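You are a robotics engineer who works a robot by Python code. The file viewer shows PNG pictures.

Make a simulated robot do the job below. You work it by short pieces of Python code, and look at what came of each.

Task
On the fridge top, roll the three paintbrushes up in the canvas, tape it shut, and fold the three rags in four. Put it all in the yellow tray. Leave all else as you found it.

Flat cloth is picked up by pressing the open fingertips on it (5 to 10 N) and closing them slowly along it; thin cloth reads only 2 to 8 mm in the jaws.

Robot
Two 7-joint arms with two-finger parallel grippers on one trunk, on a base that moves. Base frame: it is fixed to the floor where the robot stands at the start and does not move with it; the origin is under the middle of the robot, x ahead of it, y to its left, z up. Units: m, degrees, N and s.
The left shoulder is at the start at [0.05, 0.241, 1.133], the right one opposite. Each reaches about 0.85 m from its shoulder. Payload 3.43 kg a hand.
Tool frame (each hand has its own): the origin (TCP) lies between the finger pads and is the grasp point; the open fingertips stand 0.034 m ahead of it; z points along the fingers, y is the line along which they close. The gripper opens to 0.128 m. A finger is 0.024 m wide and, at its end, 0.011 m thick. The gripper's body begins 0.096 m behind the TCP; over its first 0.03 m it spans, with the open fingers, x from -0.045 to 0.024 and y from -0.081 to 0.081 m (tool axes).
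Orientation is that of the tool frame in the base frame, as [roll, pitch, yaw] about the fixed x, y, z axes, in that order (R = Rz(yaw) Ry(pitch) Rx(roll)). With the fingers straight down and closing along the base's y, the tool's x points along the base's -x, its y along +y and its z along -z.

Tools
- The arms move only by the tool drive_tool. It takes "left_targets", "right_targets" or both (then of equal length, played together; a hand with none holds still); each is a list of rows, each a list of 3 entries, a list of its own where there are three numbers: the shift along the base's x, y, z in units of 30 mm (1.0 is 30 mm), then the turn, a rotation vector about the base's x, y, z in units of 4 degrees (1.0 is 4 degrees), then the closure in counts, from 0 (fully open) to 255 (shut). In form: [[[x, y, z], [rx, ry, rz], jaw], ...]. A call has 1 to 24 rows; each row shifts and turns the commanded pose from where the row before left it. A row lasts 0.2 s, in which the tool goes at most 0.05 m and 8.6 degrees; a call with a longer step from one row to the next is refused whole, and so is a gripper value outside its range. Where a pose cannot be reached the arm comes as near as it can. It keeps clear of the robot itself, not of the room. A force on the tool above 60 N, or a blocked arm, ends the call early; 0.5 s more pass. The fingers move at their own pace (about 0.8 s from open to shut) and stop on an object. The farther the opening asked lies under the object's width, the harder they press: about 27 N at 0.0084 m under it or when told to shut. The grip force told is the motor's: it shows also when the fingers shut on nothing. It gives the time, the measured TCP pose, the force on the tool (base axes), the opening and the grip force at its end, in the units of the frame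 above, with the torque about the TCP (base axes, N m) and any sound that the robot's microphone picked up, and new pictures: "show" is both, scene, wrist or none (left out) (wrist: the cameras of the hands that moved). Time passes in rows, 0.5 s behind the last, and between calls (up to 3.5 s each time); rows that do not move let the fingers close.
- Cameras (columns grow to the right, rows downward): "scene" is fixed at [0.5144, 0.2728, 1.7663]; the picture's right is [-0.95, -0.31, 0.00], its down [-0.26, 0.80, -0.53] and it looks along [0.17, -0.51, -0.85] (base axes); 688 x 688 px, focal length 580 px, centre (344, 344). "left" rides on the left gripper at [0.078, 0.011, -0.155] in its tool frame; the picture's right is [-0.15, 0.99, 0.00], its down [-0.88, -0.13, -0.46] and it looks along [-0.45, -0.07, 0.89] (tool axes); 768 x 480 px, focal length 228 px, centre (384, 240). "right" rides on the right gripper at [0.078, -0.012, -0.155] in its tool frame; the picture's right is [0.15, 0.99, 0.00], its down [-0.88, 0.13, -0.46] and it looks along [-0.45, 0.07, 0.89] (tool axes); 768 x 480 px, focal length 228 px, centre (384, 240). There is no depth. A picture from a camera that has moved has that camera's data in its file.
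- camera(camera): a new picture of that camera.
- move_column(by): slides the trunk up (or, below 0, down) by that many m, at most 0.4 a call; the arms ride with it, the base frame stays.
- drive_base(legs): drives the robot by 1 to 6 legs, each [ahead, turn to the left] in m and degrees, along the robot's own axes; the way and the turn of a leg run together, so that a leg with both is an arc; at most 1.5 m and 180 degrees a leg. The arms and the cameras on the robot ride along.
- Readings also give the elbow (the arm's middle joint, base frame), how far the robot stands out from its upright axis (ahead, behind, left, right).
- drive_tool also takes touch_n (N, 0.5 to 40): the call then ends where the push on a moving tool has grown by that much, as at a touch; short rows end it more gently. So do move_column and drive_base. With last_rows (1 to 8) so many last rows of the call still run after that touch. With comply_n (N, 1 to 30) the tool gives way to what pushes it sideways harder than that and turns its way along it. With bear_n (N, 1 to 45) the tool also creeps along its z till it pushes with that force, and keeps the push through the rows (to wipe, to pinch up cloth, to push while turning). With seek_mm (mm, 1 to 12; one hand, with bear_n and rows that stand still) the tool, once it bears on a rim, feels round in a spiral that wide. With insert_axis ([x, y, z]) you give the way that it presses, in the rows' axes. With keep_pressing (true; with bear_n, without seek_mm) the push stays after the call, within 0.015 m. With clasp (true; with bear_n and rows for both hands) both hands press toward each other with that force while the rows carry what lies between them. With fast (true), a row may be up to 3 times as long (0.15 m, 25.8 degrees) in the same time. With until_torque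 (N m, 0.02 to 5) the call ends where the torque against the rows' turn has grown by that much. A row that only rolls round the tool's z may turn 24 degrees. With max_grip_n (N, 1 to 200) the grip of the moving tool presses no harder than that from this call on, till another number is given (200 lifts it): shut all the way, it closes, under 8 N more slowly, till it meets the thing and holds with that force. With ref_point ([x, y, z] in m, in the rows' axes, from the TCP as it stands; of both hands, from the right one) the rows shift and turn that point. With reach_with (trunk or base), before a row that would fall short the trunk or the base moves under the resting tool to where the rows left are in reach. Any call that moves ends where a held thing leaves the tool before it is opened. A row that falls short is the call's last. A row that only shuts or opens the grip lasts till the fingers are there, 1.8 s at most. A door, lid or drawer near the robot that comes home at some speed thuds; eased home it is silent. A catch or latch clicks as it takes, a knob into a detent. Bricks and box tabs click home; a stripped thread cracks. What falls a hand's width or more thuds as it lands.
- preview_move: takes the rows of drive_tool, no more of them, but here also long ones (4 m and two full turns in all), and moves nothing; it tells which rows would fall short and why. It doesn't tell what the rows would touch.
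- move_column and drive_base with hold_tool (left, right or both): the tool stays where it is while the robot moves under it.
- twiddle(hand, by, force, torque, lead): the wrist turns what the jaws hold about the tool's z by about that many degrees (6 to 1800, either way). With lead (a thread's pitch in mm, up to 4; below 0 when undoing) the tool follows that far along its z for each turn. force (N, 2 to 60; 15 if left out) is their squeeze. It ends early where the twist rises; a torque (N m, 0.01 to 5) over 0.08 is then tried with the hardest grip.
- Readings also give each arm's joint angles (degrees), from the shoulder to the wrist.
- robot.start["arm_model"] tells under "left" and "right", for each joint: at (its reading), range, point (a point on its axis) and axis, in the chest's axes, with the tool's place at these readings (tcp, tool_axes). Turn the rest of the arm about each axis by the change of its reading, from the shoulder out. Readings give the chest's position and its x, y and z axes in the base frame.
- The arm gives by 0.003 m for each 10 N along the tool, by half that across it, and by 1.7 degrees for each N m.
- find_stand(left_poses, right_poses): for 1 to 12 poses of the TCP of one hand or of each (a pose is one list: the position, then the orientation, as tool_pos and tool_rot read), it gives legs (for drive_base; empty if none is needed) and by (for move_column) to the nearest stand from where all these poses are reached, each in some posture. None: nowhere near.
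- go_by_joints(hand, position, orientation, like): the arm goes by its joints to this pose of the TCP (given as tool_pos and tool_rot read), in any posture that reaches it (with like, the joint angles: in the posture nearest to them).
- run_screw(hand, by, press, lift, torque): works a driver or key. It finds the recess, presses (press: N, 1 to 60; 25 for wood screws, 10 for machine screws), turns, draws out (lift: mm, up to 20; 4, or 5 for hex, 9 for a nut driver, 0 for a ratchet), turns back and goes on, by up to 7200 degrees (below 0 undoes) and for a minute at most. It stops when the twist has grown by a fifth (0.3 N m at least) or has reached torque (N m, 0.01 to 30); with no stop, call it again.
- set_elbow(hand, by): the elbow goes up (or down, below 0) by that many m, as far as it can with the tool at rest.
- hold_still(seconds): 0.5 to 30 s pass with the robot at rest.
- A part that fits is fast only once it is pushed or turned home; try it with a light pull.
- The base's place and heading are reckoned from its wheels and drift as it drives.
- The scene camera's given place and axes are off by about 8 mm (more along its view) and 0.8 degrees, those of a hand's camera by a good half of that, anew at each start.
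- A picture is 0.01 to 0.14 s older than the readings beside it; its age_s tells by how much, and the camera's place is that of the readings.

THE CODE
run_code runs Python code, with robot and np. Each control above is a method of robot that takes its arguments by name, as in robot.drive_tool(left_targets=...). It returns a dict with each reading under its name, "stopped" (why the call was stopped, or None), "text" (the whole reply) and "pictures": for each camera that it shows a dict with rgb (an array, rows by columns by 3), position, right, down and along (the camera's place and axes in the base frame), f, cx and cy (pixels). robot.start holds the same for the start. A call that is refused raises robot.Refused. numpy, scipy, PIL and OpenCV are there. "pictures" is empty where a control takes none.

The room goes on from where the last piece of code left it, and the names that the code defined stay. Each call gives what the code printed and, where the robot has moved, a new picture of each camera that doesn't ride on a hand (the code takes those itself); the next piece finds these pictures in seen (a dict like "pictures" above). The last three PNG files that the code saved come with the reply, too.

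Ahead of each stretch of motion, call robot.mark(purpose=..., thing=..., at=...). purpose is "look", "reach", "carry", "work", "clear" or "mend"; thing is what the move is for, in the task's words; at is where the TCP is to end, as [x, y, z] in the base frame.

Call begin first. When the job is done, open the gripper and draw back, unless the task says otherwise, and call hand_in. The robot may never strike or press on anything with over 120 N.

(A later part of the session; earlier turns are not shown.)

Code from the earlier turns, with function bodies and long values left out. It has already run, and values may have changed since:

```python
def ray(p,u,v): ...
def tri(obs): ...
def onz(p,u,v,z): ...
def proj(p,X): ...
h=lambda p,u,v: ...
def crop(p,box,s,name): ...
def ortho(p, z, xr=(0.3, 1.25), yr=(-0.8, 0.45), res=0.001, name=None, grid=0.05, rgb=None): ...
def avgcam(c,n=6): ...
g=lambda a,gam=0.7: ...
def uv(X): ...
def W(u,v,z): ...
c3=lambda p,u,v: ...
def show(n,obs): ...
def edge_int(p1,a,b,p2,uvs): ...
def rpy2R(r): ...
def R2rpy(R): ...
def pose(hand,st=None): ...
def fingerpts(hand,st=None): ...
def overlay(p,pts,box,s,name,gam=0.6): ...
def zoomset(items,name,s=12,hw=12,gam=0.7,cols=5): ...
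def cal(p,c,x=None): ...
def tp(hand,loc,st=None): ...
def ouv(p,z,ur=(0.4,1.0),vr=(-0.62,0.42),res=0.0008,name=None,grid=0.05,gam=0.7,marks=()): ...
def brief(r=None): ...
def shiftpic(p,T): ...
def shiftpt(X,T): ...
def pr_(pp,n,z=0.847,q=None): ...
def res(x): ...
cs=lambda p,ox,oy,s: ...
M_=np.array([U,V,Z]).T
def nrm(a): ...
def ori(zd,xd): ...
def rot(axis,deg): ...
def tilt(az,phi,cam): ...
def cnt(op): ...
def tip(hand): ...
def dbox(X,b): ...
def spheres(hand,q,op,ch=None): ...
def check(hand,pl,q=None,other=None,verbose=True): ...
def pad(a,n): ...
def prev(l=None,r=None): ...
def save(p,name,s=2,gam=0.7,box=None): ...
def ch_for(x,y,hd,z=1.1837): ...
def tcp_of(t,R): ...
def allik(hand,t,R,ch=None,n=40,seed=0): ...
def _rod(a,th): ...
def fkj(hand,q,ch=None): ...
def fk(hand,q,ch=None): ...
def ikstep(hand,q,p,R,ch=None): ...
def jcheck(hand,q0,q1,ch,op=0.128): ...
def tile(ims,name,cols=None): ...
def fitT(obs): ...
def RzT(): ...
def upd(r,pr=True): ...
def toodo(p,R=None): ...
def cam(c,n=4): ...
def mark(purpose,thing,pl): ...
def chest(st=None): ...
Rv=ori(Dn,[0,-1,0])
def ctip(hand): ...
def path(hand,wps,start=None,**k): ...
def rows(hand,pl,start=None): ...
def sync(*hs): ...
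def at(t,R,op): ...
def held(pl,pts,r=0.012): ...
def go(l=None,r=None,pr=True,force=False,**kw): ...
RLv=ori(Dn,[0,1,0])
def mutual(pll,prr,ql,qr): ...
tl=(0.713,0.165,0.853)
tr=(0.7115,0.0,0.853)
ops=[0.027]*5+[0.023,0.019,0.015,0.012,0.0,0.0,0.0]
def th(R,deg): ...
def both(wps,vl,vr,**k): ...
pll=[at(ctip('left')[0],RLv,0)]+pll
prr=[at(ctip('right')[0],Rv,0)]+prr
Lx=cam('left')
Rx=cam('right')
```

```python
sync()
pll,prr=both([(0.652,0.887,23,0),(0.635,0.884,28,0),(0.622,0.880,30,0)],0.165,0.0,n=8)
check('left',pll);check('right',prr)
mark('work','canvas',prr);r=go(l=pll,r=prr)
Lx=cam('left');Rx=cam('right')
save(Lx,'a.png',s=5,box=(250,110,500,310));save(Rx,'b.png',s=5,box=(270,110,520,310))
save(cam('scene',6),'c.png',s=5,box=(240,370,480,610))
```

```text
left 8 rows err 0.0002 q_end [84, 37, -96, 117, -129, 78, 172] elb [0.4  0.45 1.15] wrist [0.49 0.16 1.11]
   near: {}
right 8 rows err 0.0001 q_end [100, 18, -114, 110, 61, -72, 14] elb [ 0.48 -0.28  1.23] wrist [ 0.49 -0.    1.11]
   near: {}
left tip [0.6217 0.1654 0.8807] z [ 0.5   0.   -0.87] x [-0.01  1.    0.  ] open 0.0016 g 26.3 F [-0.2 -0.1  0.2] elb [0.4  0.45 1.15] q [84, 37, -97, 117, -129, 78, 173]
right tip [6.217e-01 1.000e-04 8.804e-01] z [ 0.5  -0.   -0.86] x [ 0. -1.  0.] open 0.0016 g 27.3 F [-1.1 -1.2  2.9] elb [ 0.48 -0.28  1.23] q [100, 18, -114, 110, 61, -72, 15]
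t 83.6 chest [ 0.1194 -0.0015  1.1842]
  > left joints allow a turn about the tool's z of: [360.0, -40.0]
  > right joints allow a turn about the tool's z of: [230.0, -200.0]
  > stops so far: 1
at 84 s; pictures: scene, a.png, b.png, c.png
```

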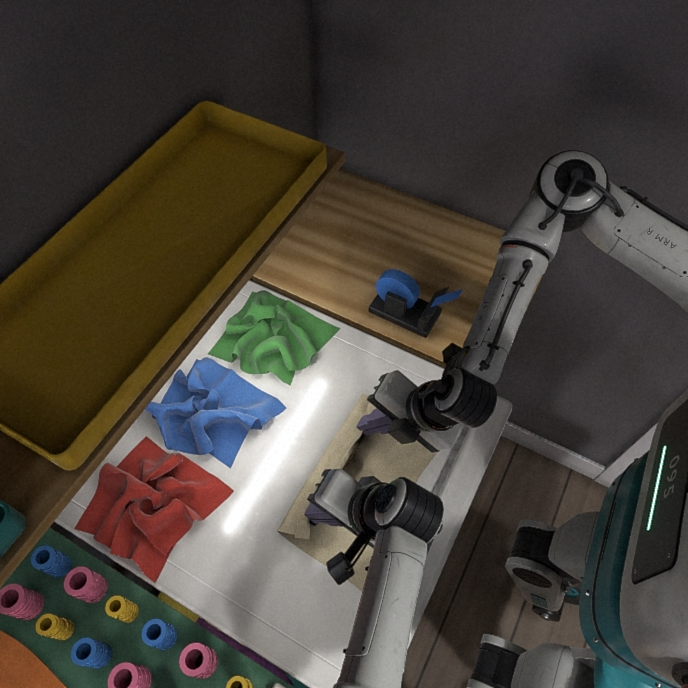

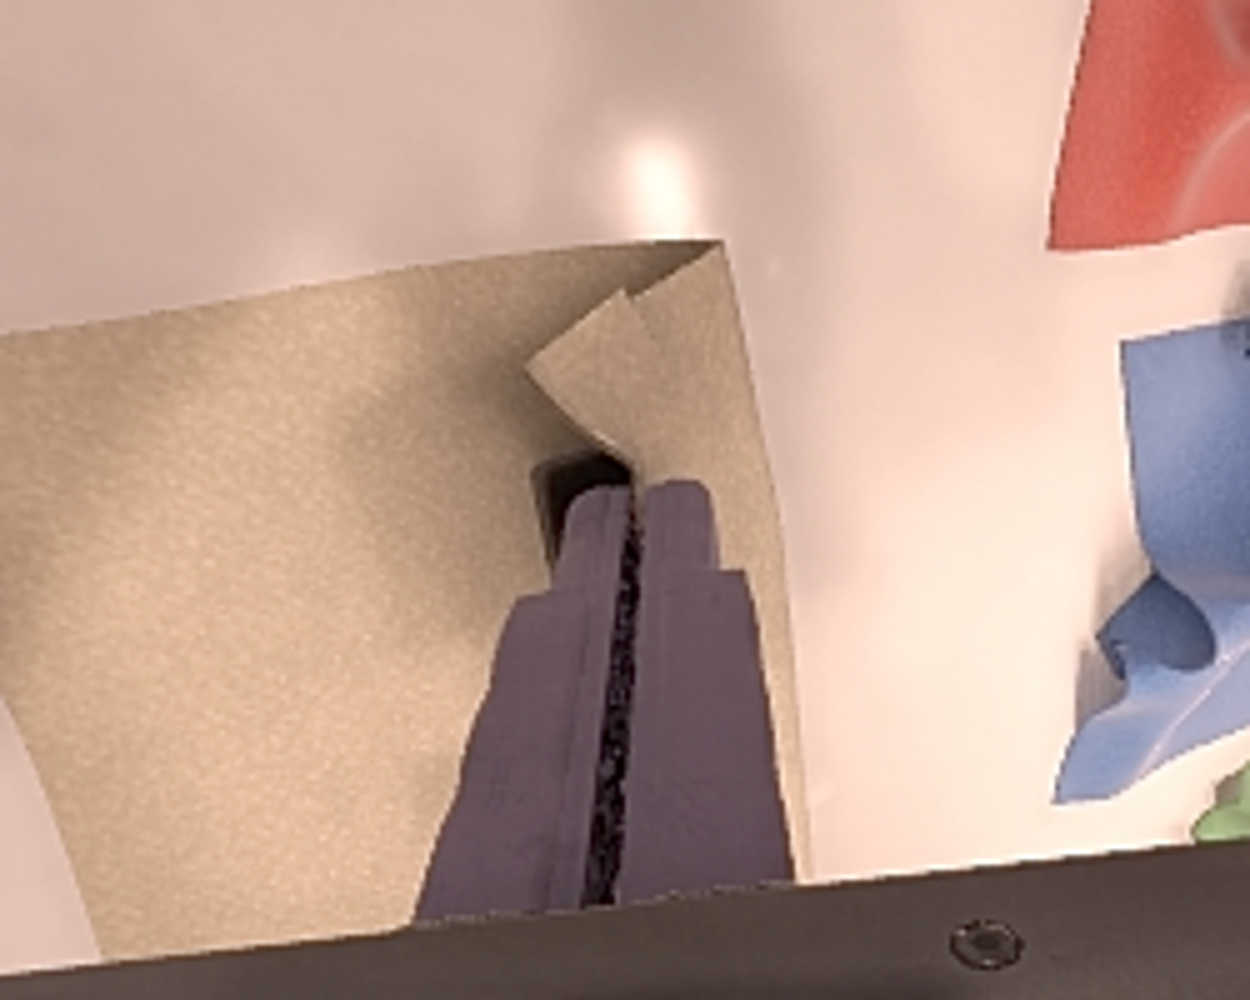

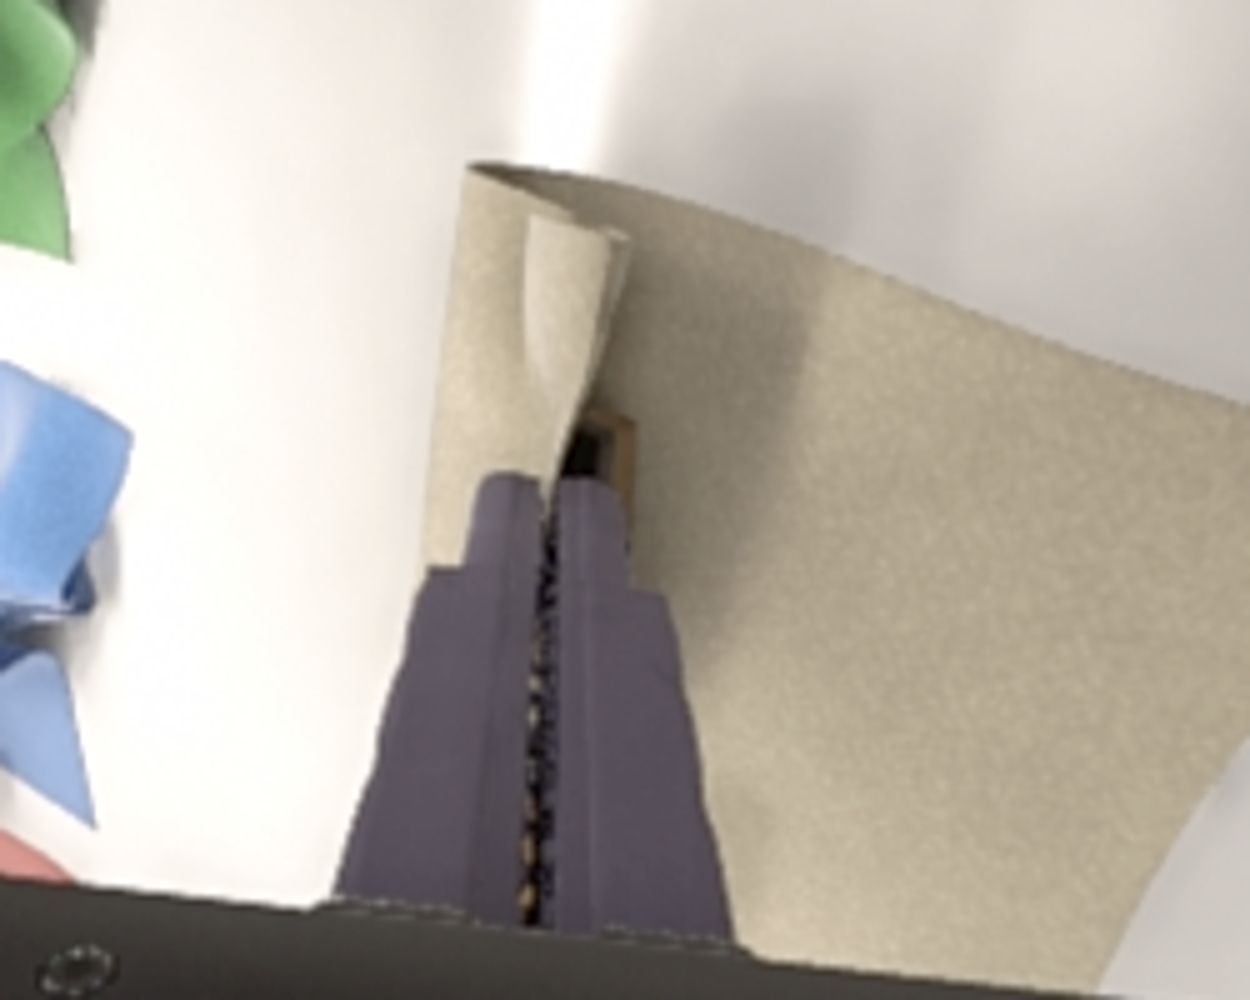

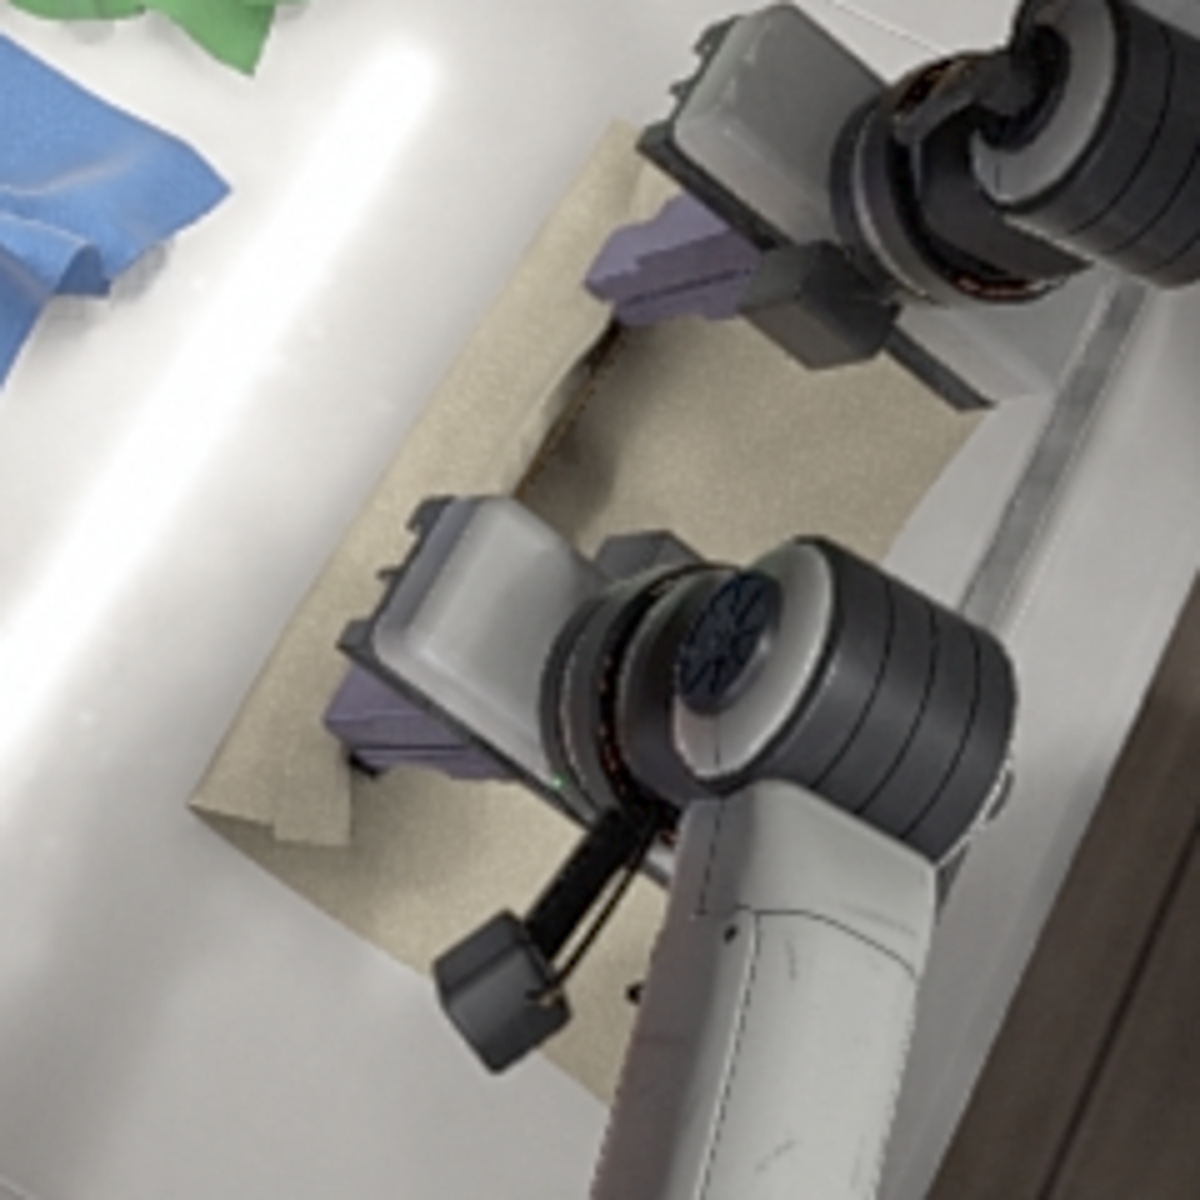

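```python
t_,R__=ctip('right');zd=M_.T@R__[:,2]
prr=[at(t_,R__,0.016)]+path('right',[(t_-0.02*zd+[-0.003,0,0],R__,0.016),(t_-0.04*zd+[-0.003,0,0.005],th(Rv,24),0.02)],n=5,start=(t_,R__,0.016))
mark('clear','canvas',prr);r=go(r=prr)
Lx=cam('left');Rx=cam('right')
save(Lx,'a.png',s=5,box=(250,110,500,310));save(Rx,'b.png',s=5,box=(230,90,480,290))
save(cam('scene',6),'c.png',s=5,box=(240,370,480,610))
```

```text
left tip [0.6216 0.1651 0.8806] z [ 0.5   0.   -0.87] x [-0.01  1.   -0.  ] open 0.0016 g 26.6 F [-0.4  0.1  0.1] elb [0.4  0.45 1.15] q [84, 37, -97, 117, -129, 78, 173]
right tip [5.989e-01 1.000e-04 9.199e-01] z [ 0.41  0.   -0.91] x [ 0. -1. -0.] open 0.0187 g 0.0 F [-1.1 -1.4  0.8] elb [ 0.48 -0.29  1.25] q [105, 20, -109, 112, 73, -75, 9]
t 85.5 chest [ 0.1193 -0.0016  1.1842]
  > right joints allow a turn about the tool's z of: [190.0, -180.0]
  > stops so far: 1
at 86 s; pictures: scene, a.png, b.png, c.png
```

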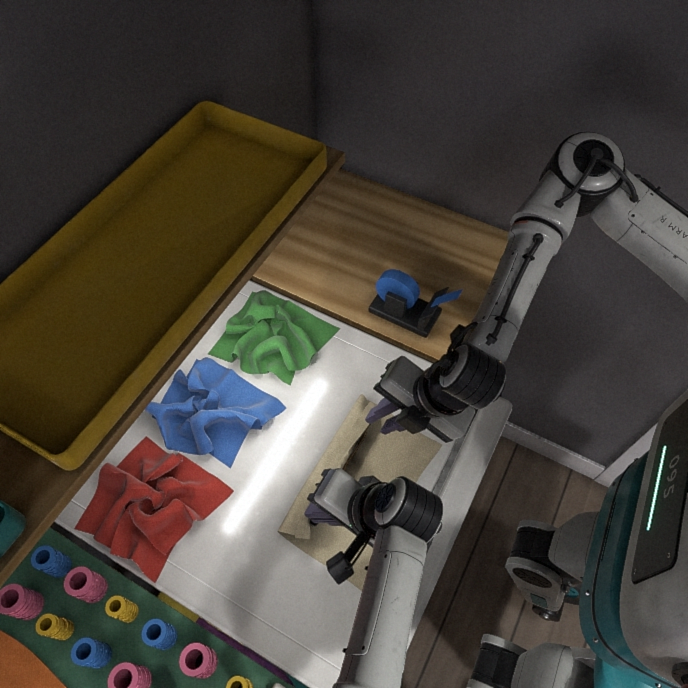

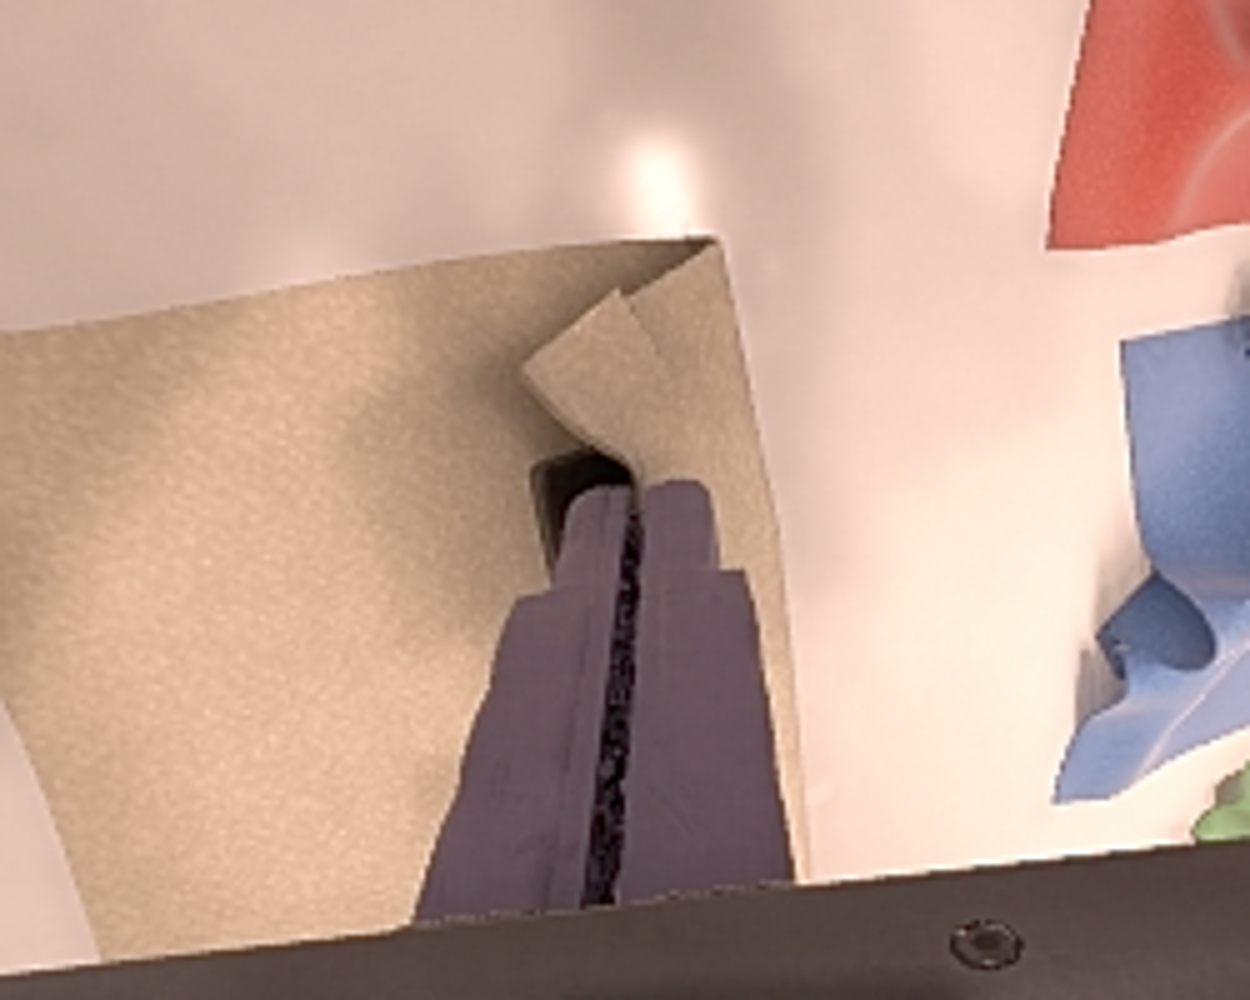

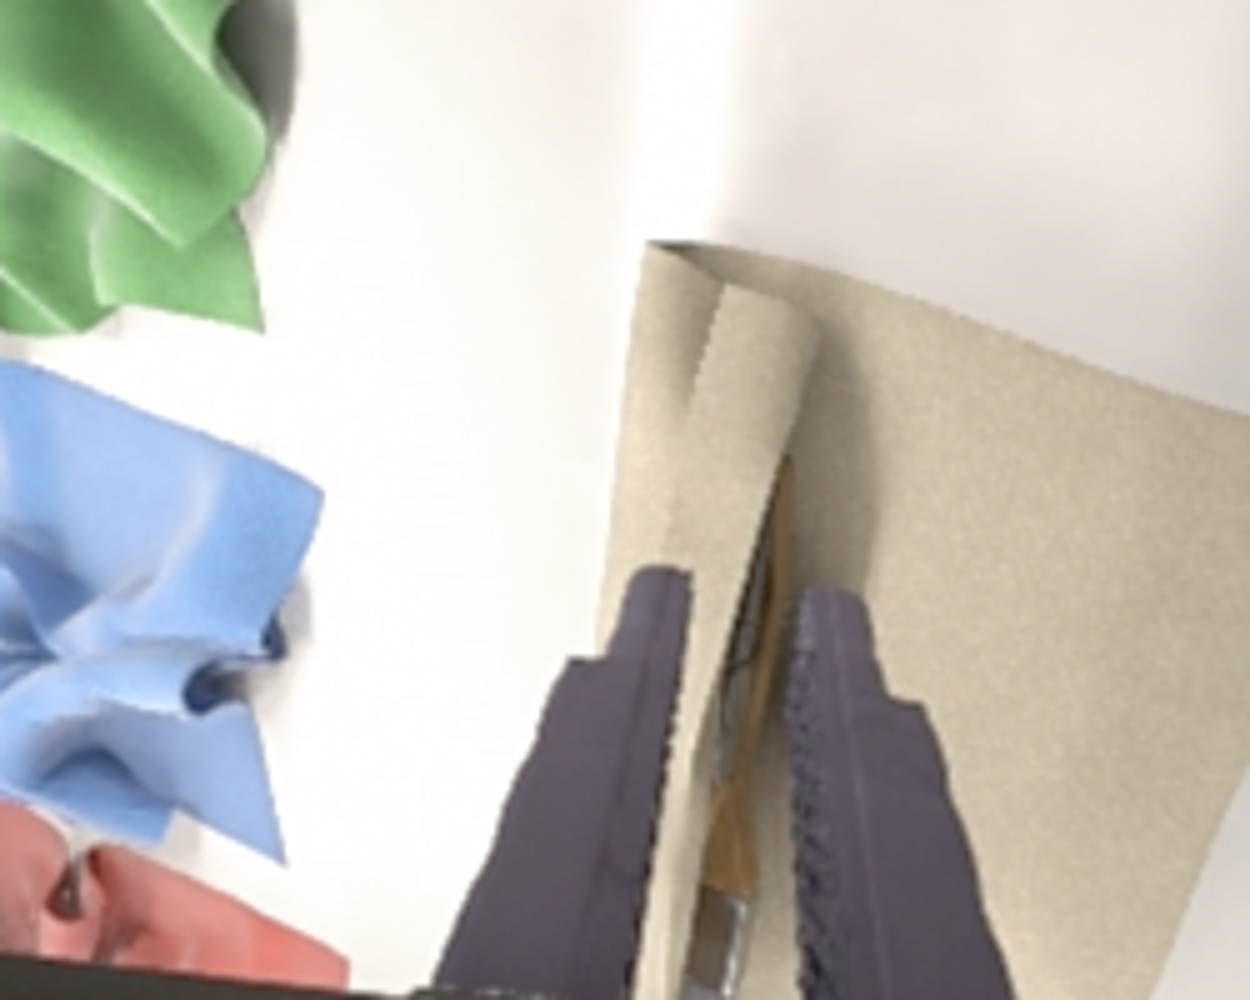

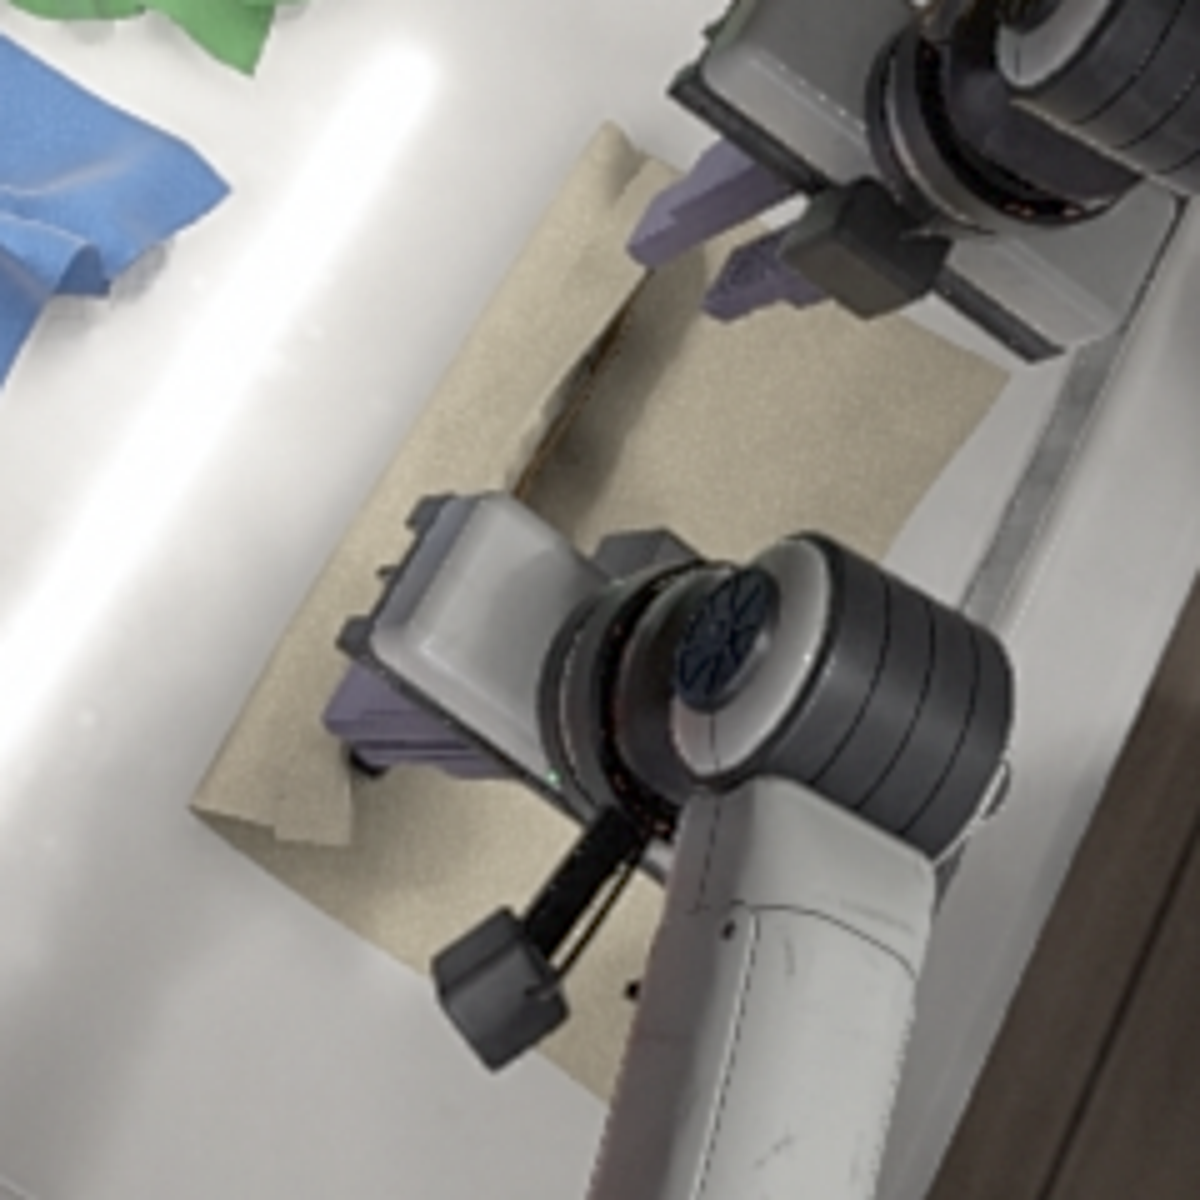

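```python
Sx=cam('scene',8)
fs=cs(Sx,240,370,5);fr=cs(Rx,230,90,5);fl=cs(Lx,250,110,5)
show('hem corner R',[fs(645,157),fr(728,284)])
show('fold R',[fs(610,122),fr(647,243)])
show('hem corner L',[fs(273,840),fl(618,290)])
show('apex L',[fs(348,846),fl(523,372)])
show('fold L',[fs(190,805),fl(720,240)])
print('NR',uv(onz(Sx,240+1010/5,370+373/5,0.848)))
tile([ouv(Sx,0.872,ur=(0.48,0.72),vr=(-0.08,0.24),res=0.0004,grid=0.02,gam=0.9),ouv(Rx,0.872,ur=(0.48,0.72),vr=(-0.08,0.24),res=0.0004,grid=0.02,gam=0.9)],'a.png')
save(Rx,'b.png',s=8,gam=1.3,box=(330,130,450,300))
save(Lx,'c.png',s=2,gam=0.9)
```

```text
hem corner R [ 0.62   -0.1658  0.8597] uv [ 0.6398 -0.05    0.8597] [0.0003, 0.0003]
fold R [ 0.6358 -0.1736  0.864 ] uv [ 0.6568 -0.0548  0.864 ] [0.0013, 0.0013]
hem corner L [0.6557 0.0921 0.8705] uv [0.6279 0.21   0.8705] [0.0018, 0.0018]
apex L [0.6327 0.0876 0.8752] uv [0.6061 0.2014 0.8752] [0.0017, 0.0017]
fold L [0.6864 0.088  0.8555] uv [0.6589 0.2116 0.8555] [0.0013, 0.0013]
NR [ 0.4966 -0.0441  0.848 ]
at 86 s; pictures: a.png, b.png, c.png
```

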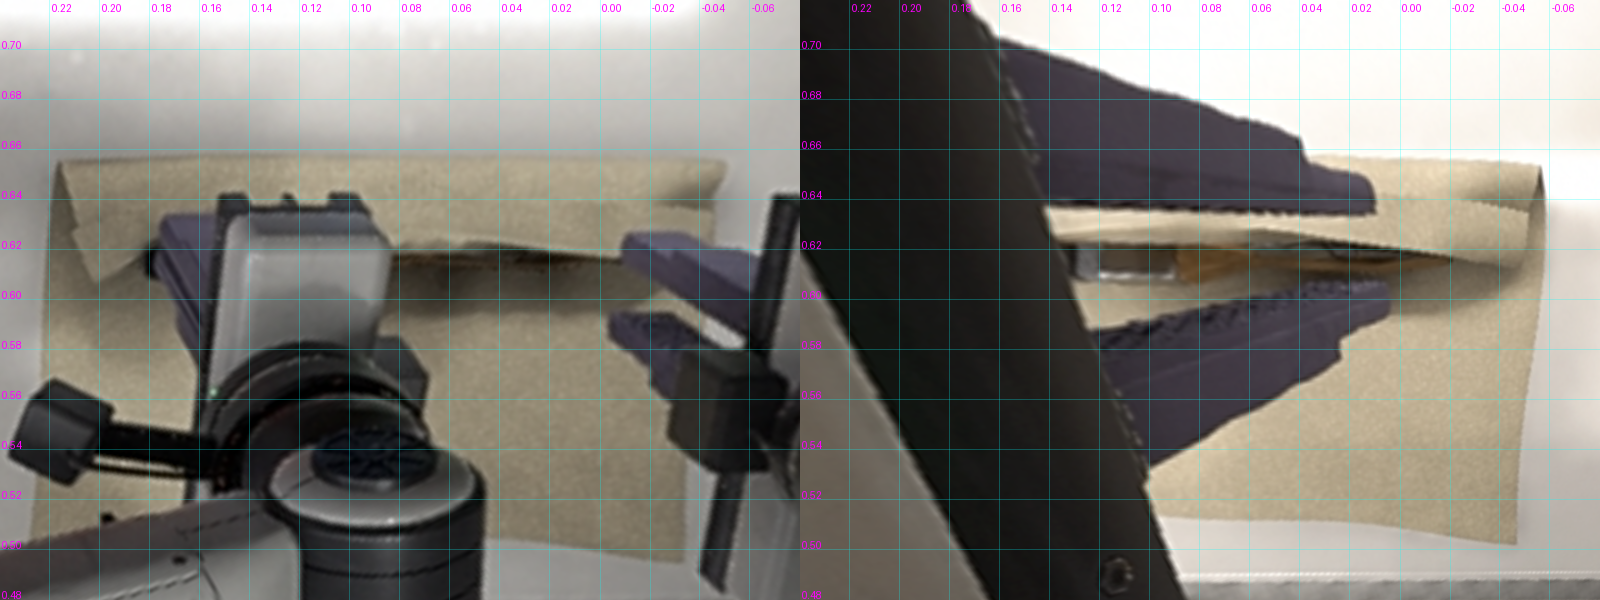

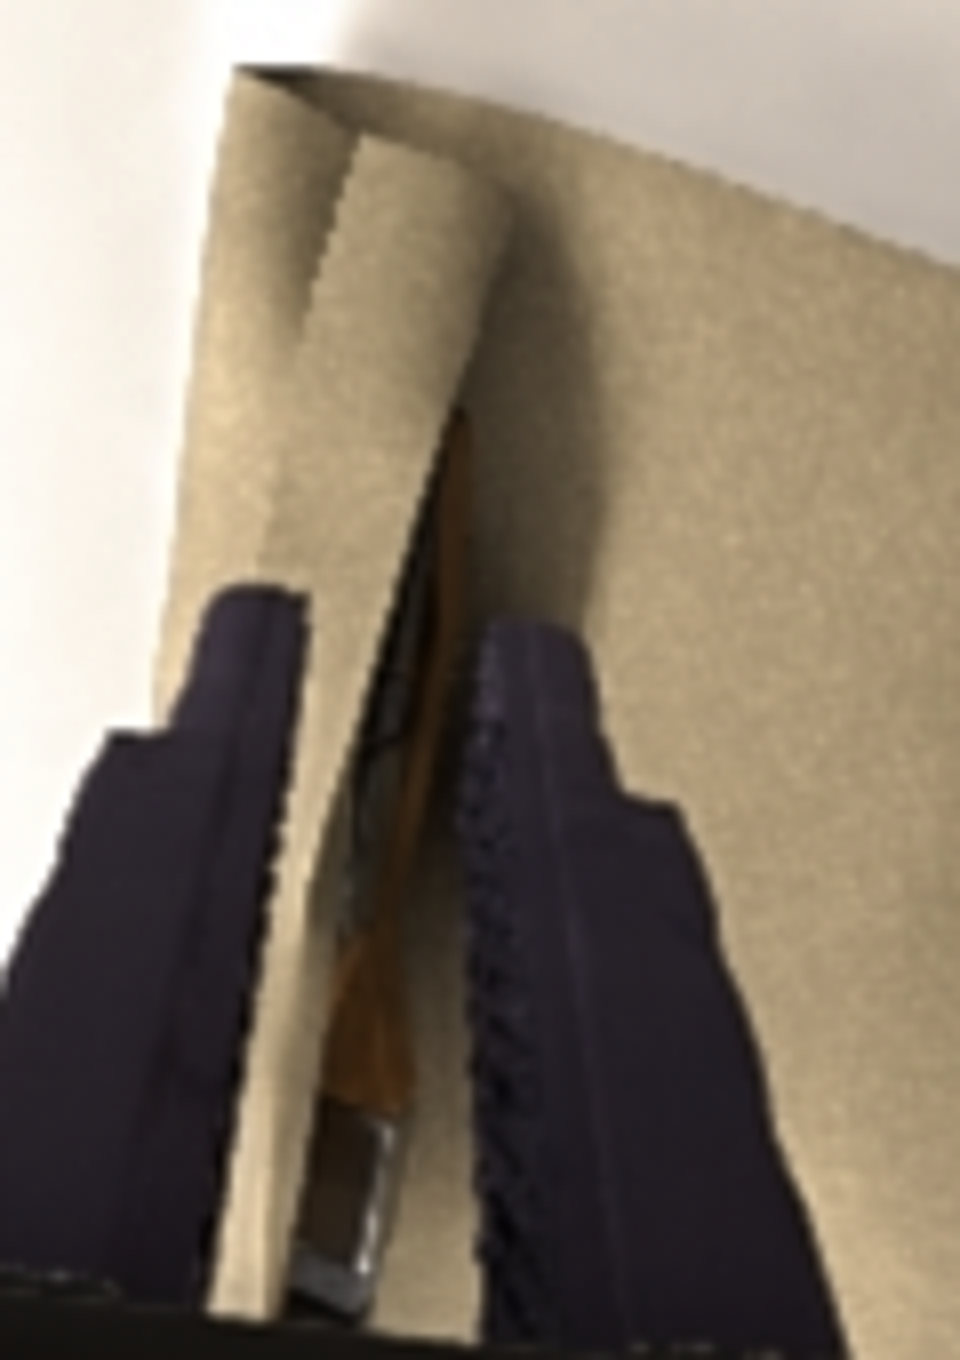

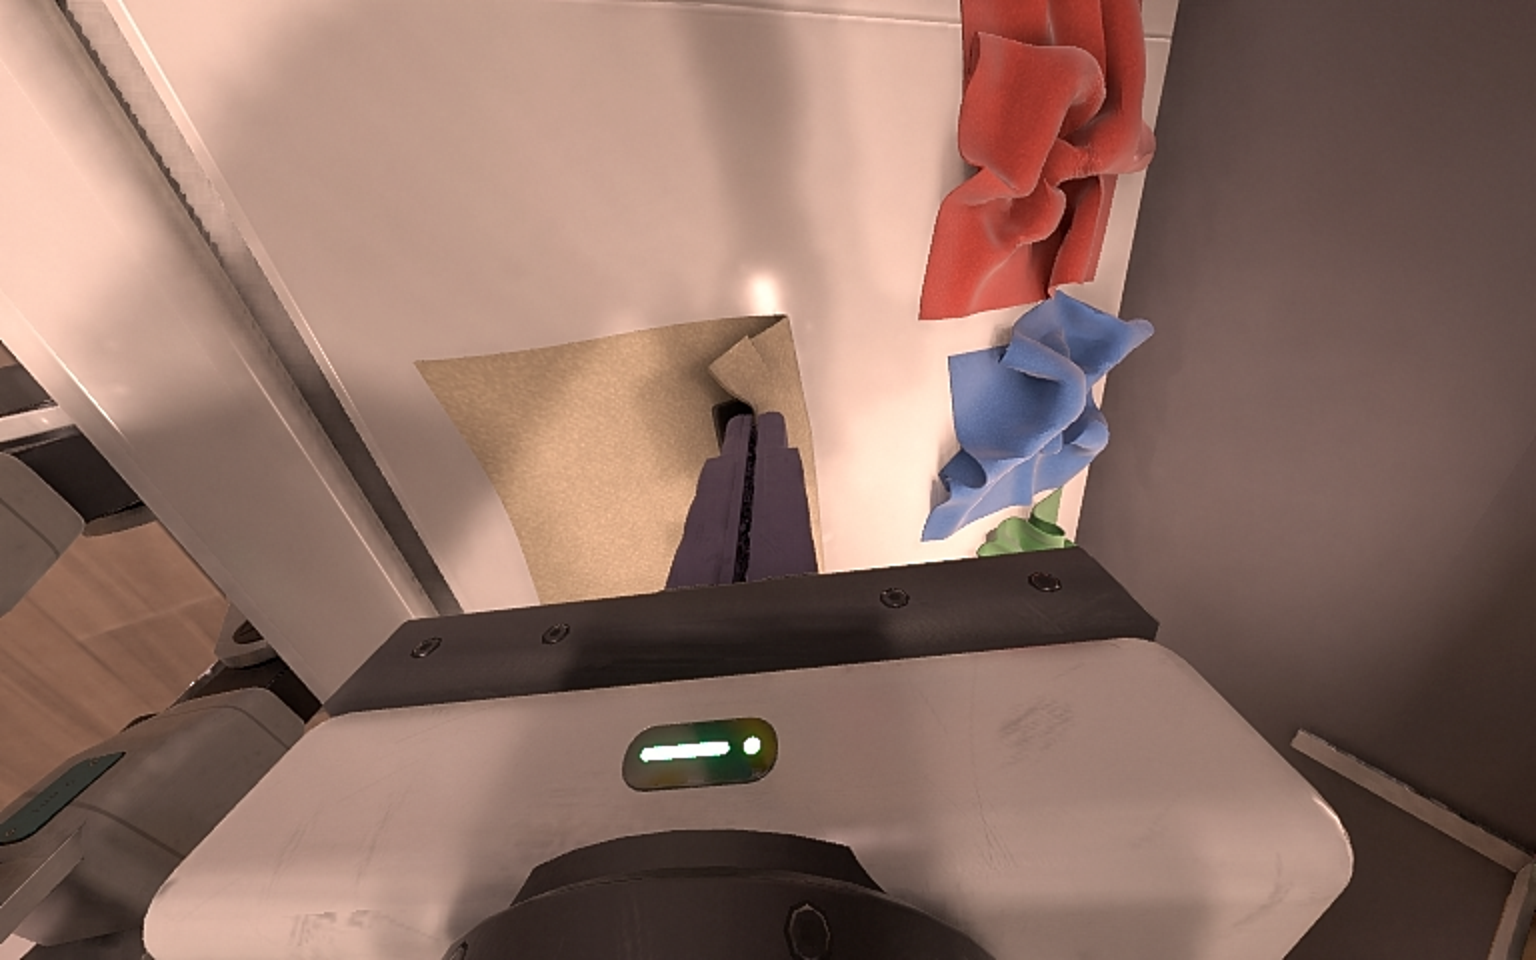

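```python
prr=path('right',[((0.618,0.022,0.905),th(Rv,8),0.0),((0.629,0.03,0.886),Rv,0.0)],n=7)
mark('work','canvas',prr);r=go(r=prr,pr=False)
prr=path('right',[((0.629,0.03,0.872),Rv,0.0)],n=7,ease=False)
r=go(r=prr,touch_n=5)
Rx=cam('right');save(Rx,'b.png',s=6,gam=1.1,box=(300,110,470,300))
save(cam('scene',6),'c.png',s=5,box=(240,370,480,610))
```

```text
STOPPED stopped in row 7 (right hand): the force on the tool changed by as much as was asked; the commanded pose now lies on the row's line, as far along as the tool got
left tip [0.6215 0.1651 0.8806] z [ 0.5   0.   -0.87] x [-0.01  1.   -0.  ] open 0.0016 g 26.9 F [ 0.2 -0.6 -0.3] elb [0.4  0.45 1.15] q [84, 37, -96, 117, -129, 78, 173]
right tip [0.6289 0.0304 0.876 ] z [ 0.01 -0.   -1.  ] x [ 0. -1.  0.] open 0.0 g 18.5 F [-0.2  0.2  3.8] elb [ 0.49 -0.23  1.2 ] q [94, 9, -104, 74, 98, -79, -24]
t 89.5 chest [ 0.1191 -0.0015  1.183 ]
  > right joints allow a turn about the tool's z of: [200.0, -140.0]
  > stops so far: 1
  > stopped in row 7 (right hand): the force on the tool changed by as much as was asked; the commanded pose now lies on the row's line, as far along as the tool got
at 89 s; pictures: scene, b.png, c.png
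```

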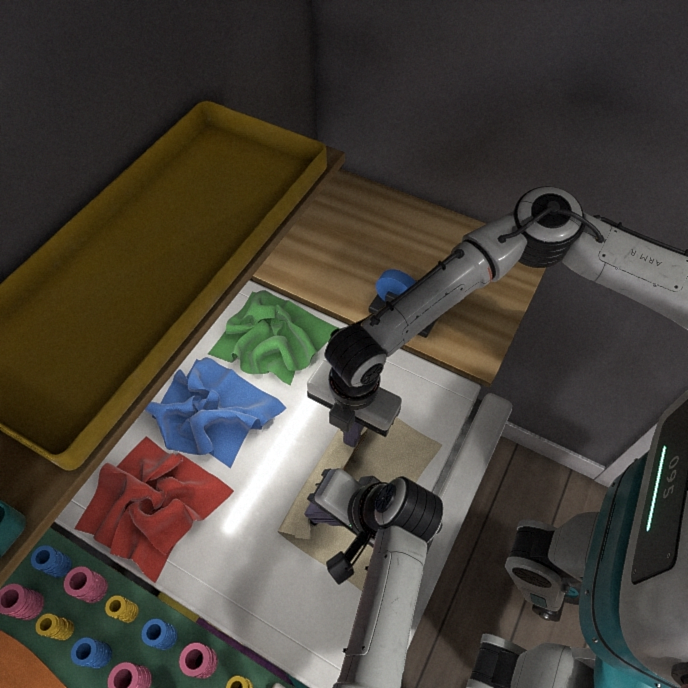

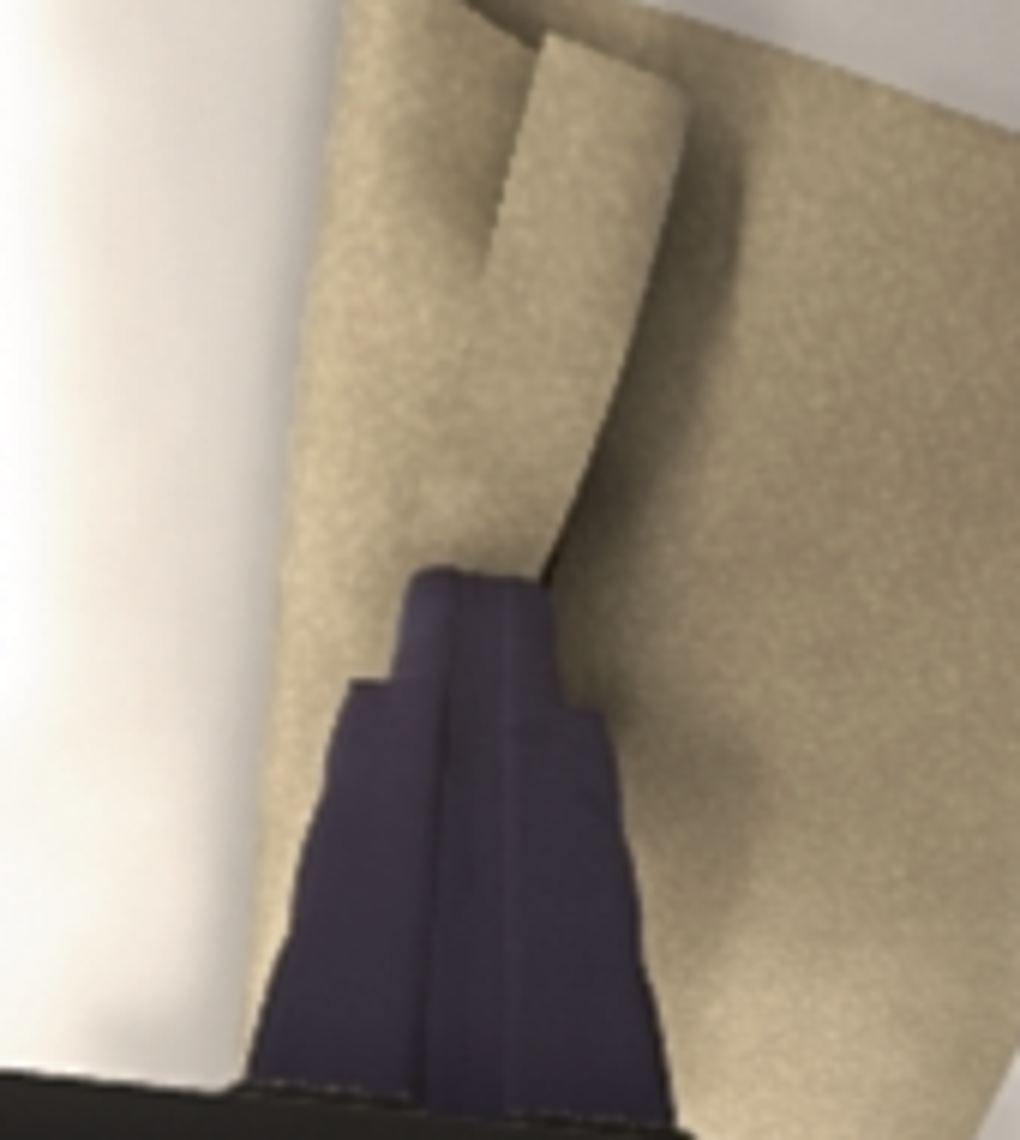

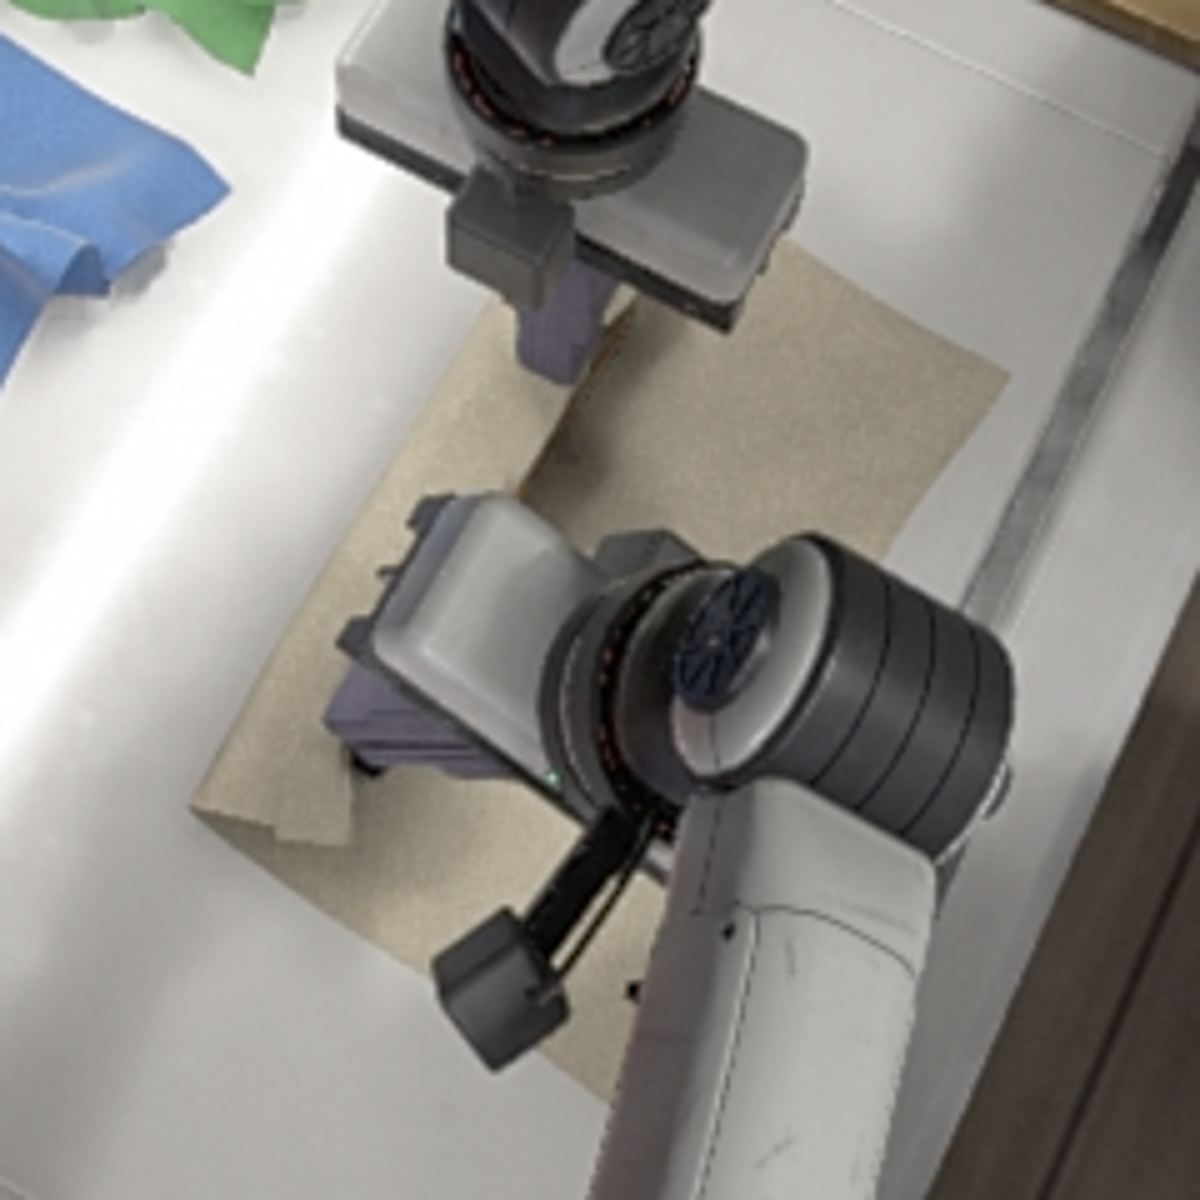

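```python
prr=path('right',[((0.615,0.03,0.8757),Rv,0.0)],n=4,ease=False)
r=go(r=prr)
Rx=cam('right');save(Rx,'b.png',s=6,gam=1.1,box=(300,110,470,300))
save(cam('scene',6),'c.png',s=5,box=(240,370,480,610))
```

```text
left tip [0.6215 0.1651 0.8807] z [ 0.5   0.   -0.87] x [-0.01  1.   -0.  ] open 0.0016 g 27.0 F [ 0.2 -0.5 -0.1] elb [0.4  0.45 1.15] q [84, 37, -96, 117, -129, 78, 173]
right tip [0.6153 0.0301 0.8759] z [-0.  0. -1.] x [ 0. -1. -0.] open 0.0 g 18.7 F [ 0.7 -0.2  3.7] elb [ 0.49 -0.24  1.2 ] q [94, 11, -104, 78, 97, -78, -21]
t 90.5 chest [ 0.1191 -0.0015  1.183 ]
  > right joints allow a turn about the tool's z of: [210.0, -150.0]
  > stops so far: 1
at 91 s; pictures: scene, b.png, c.png
```

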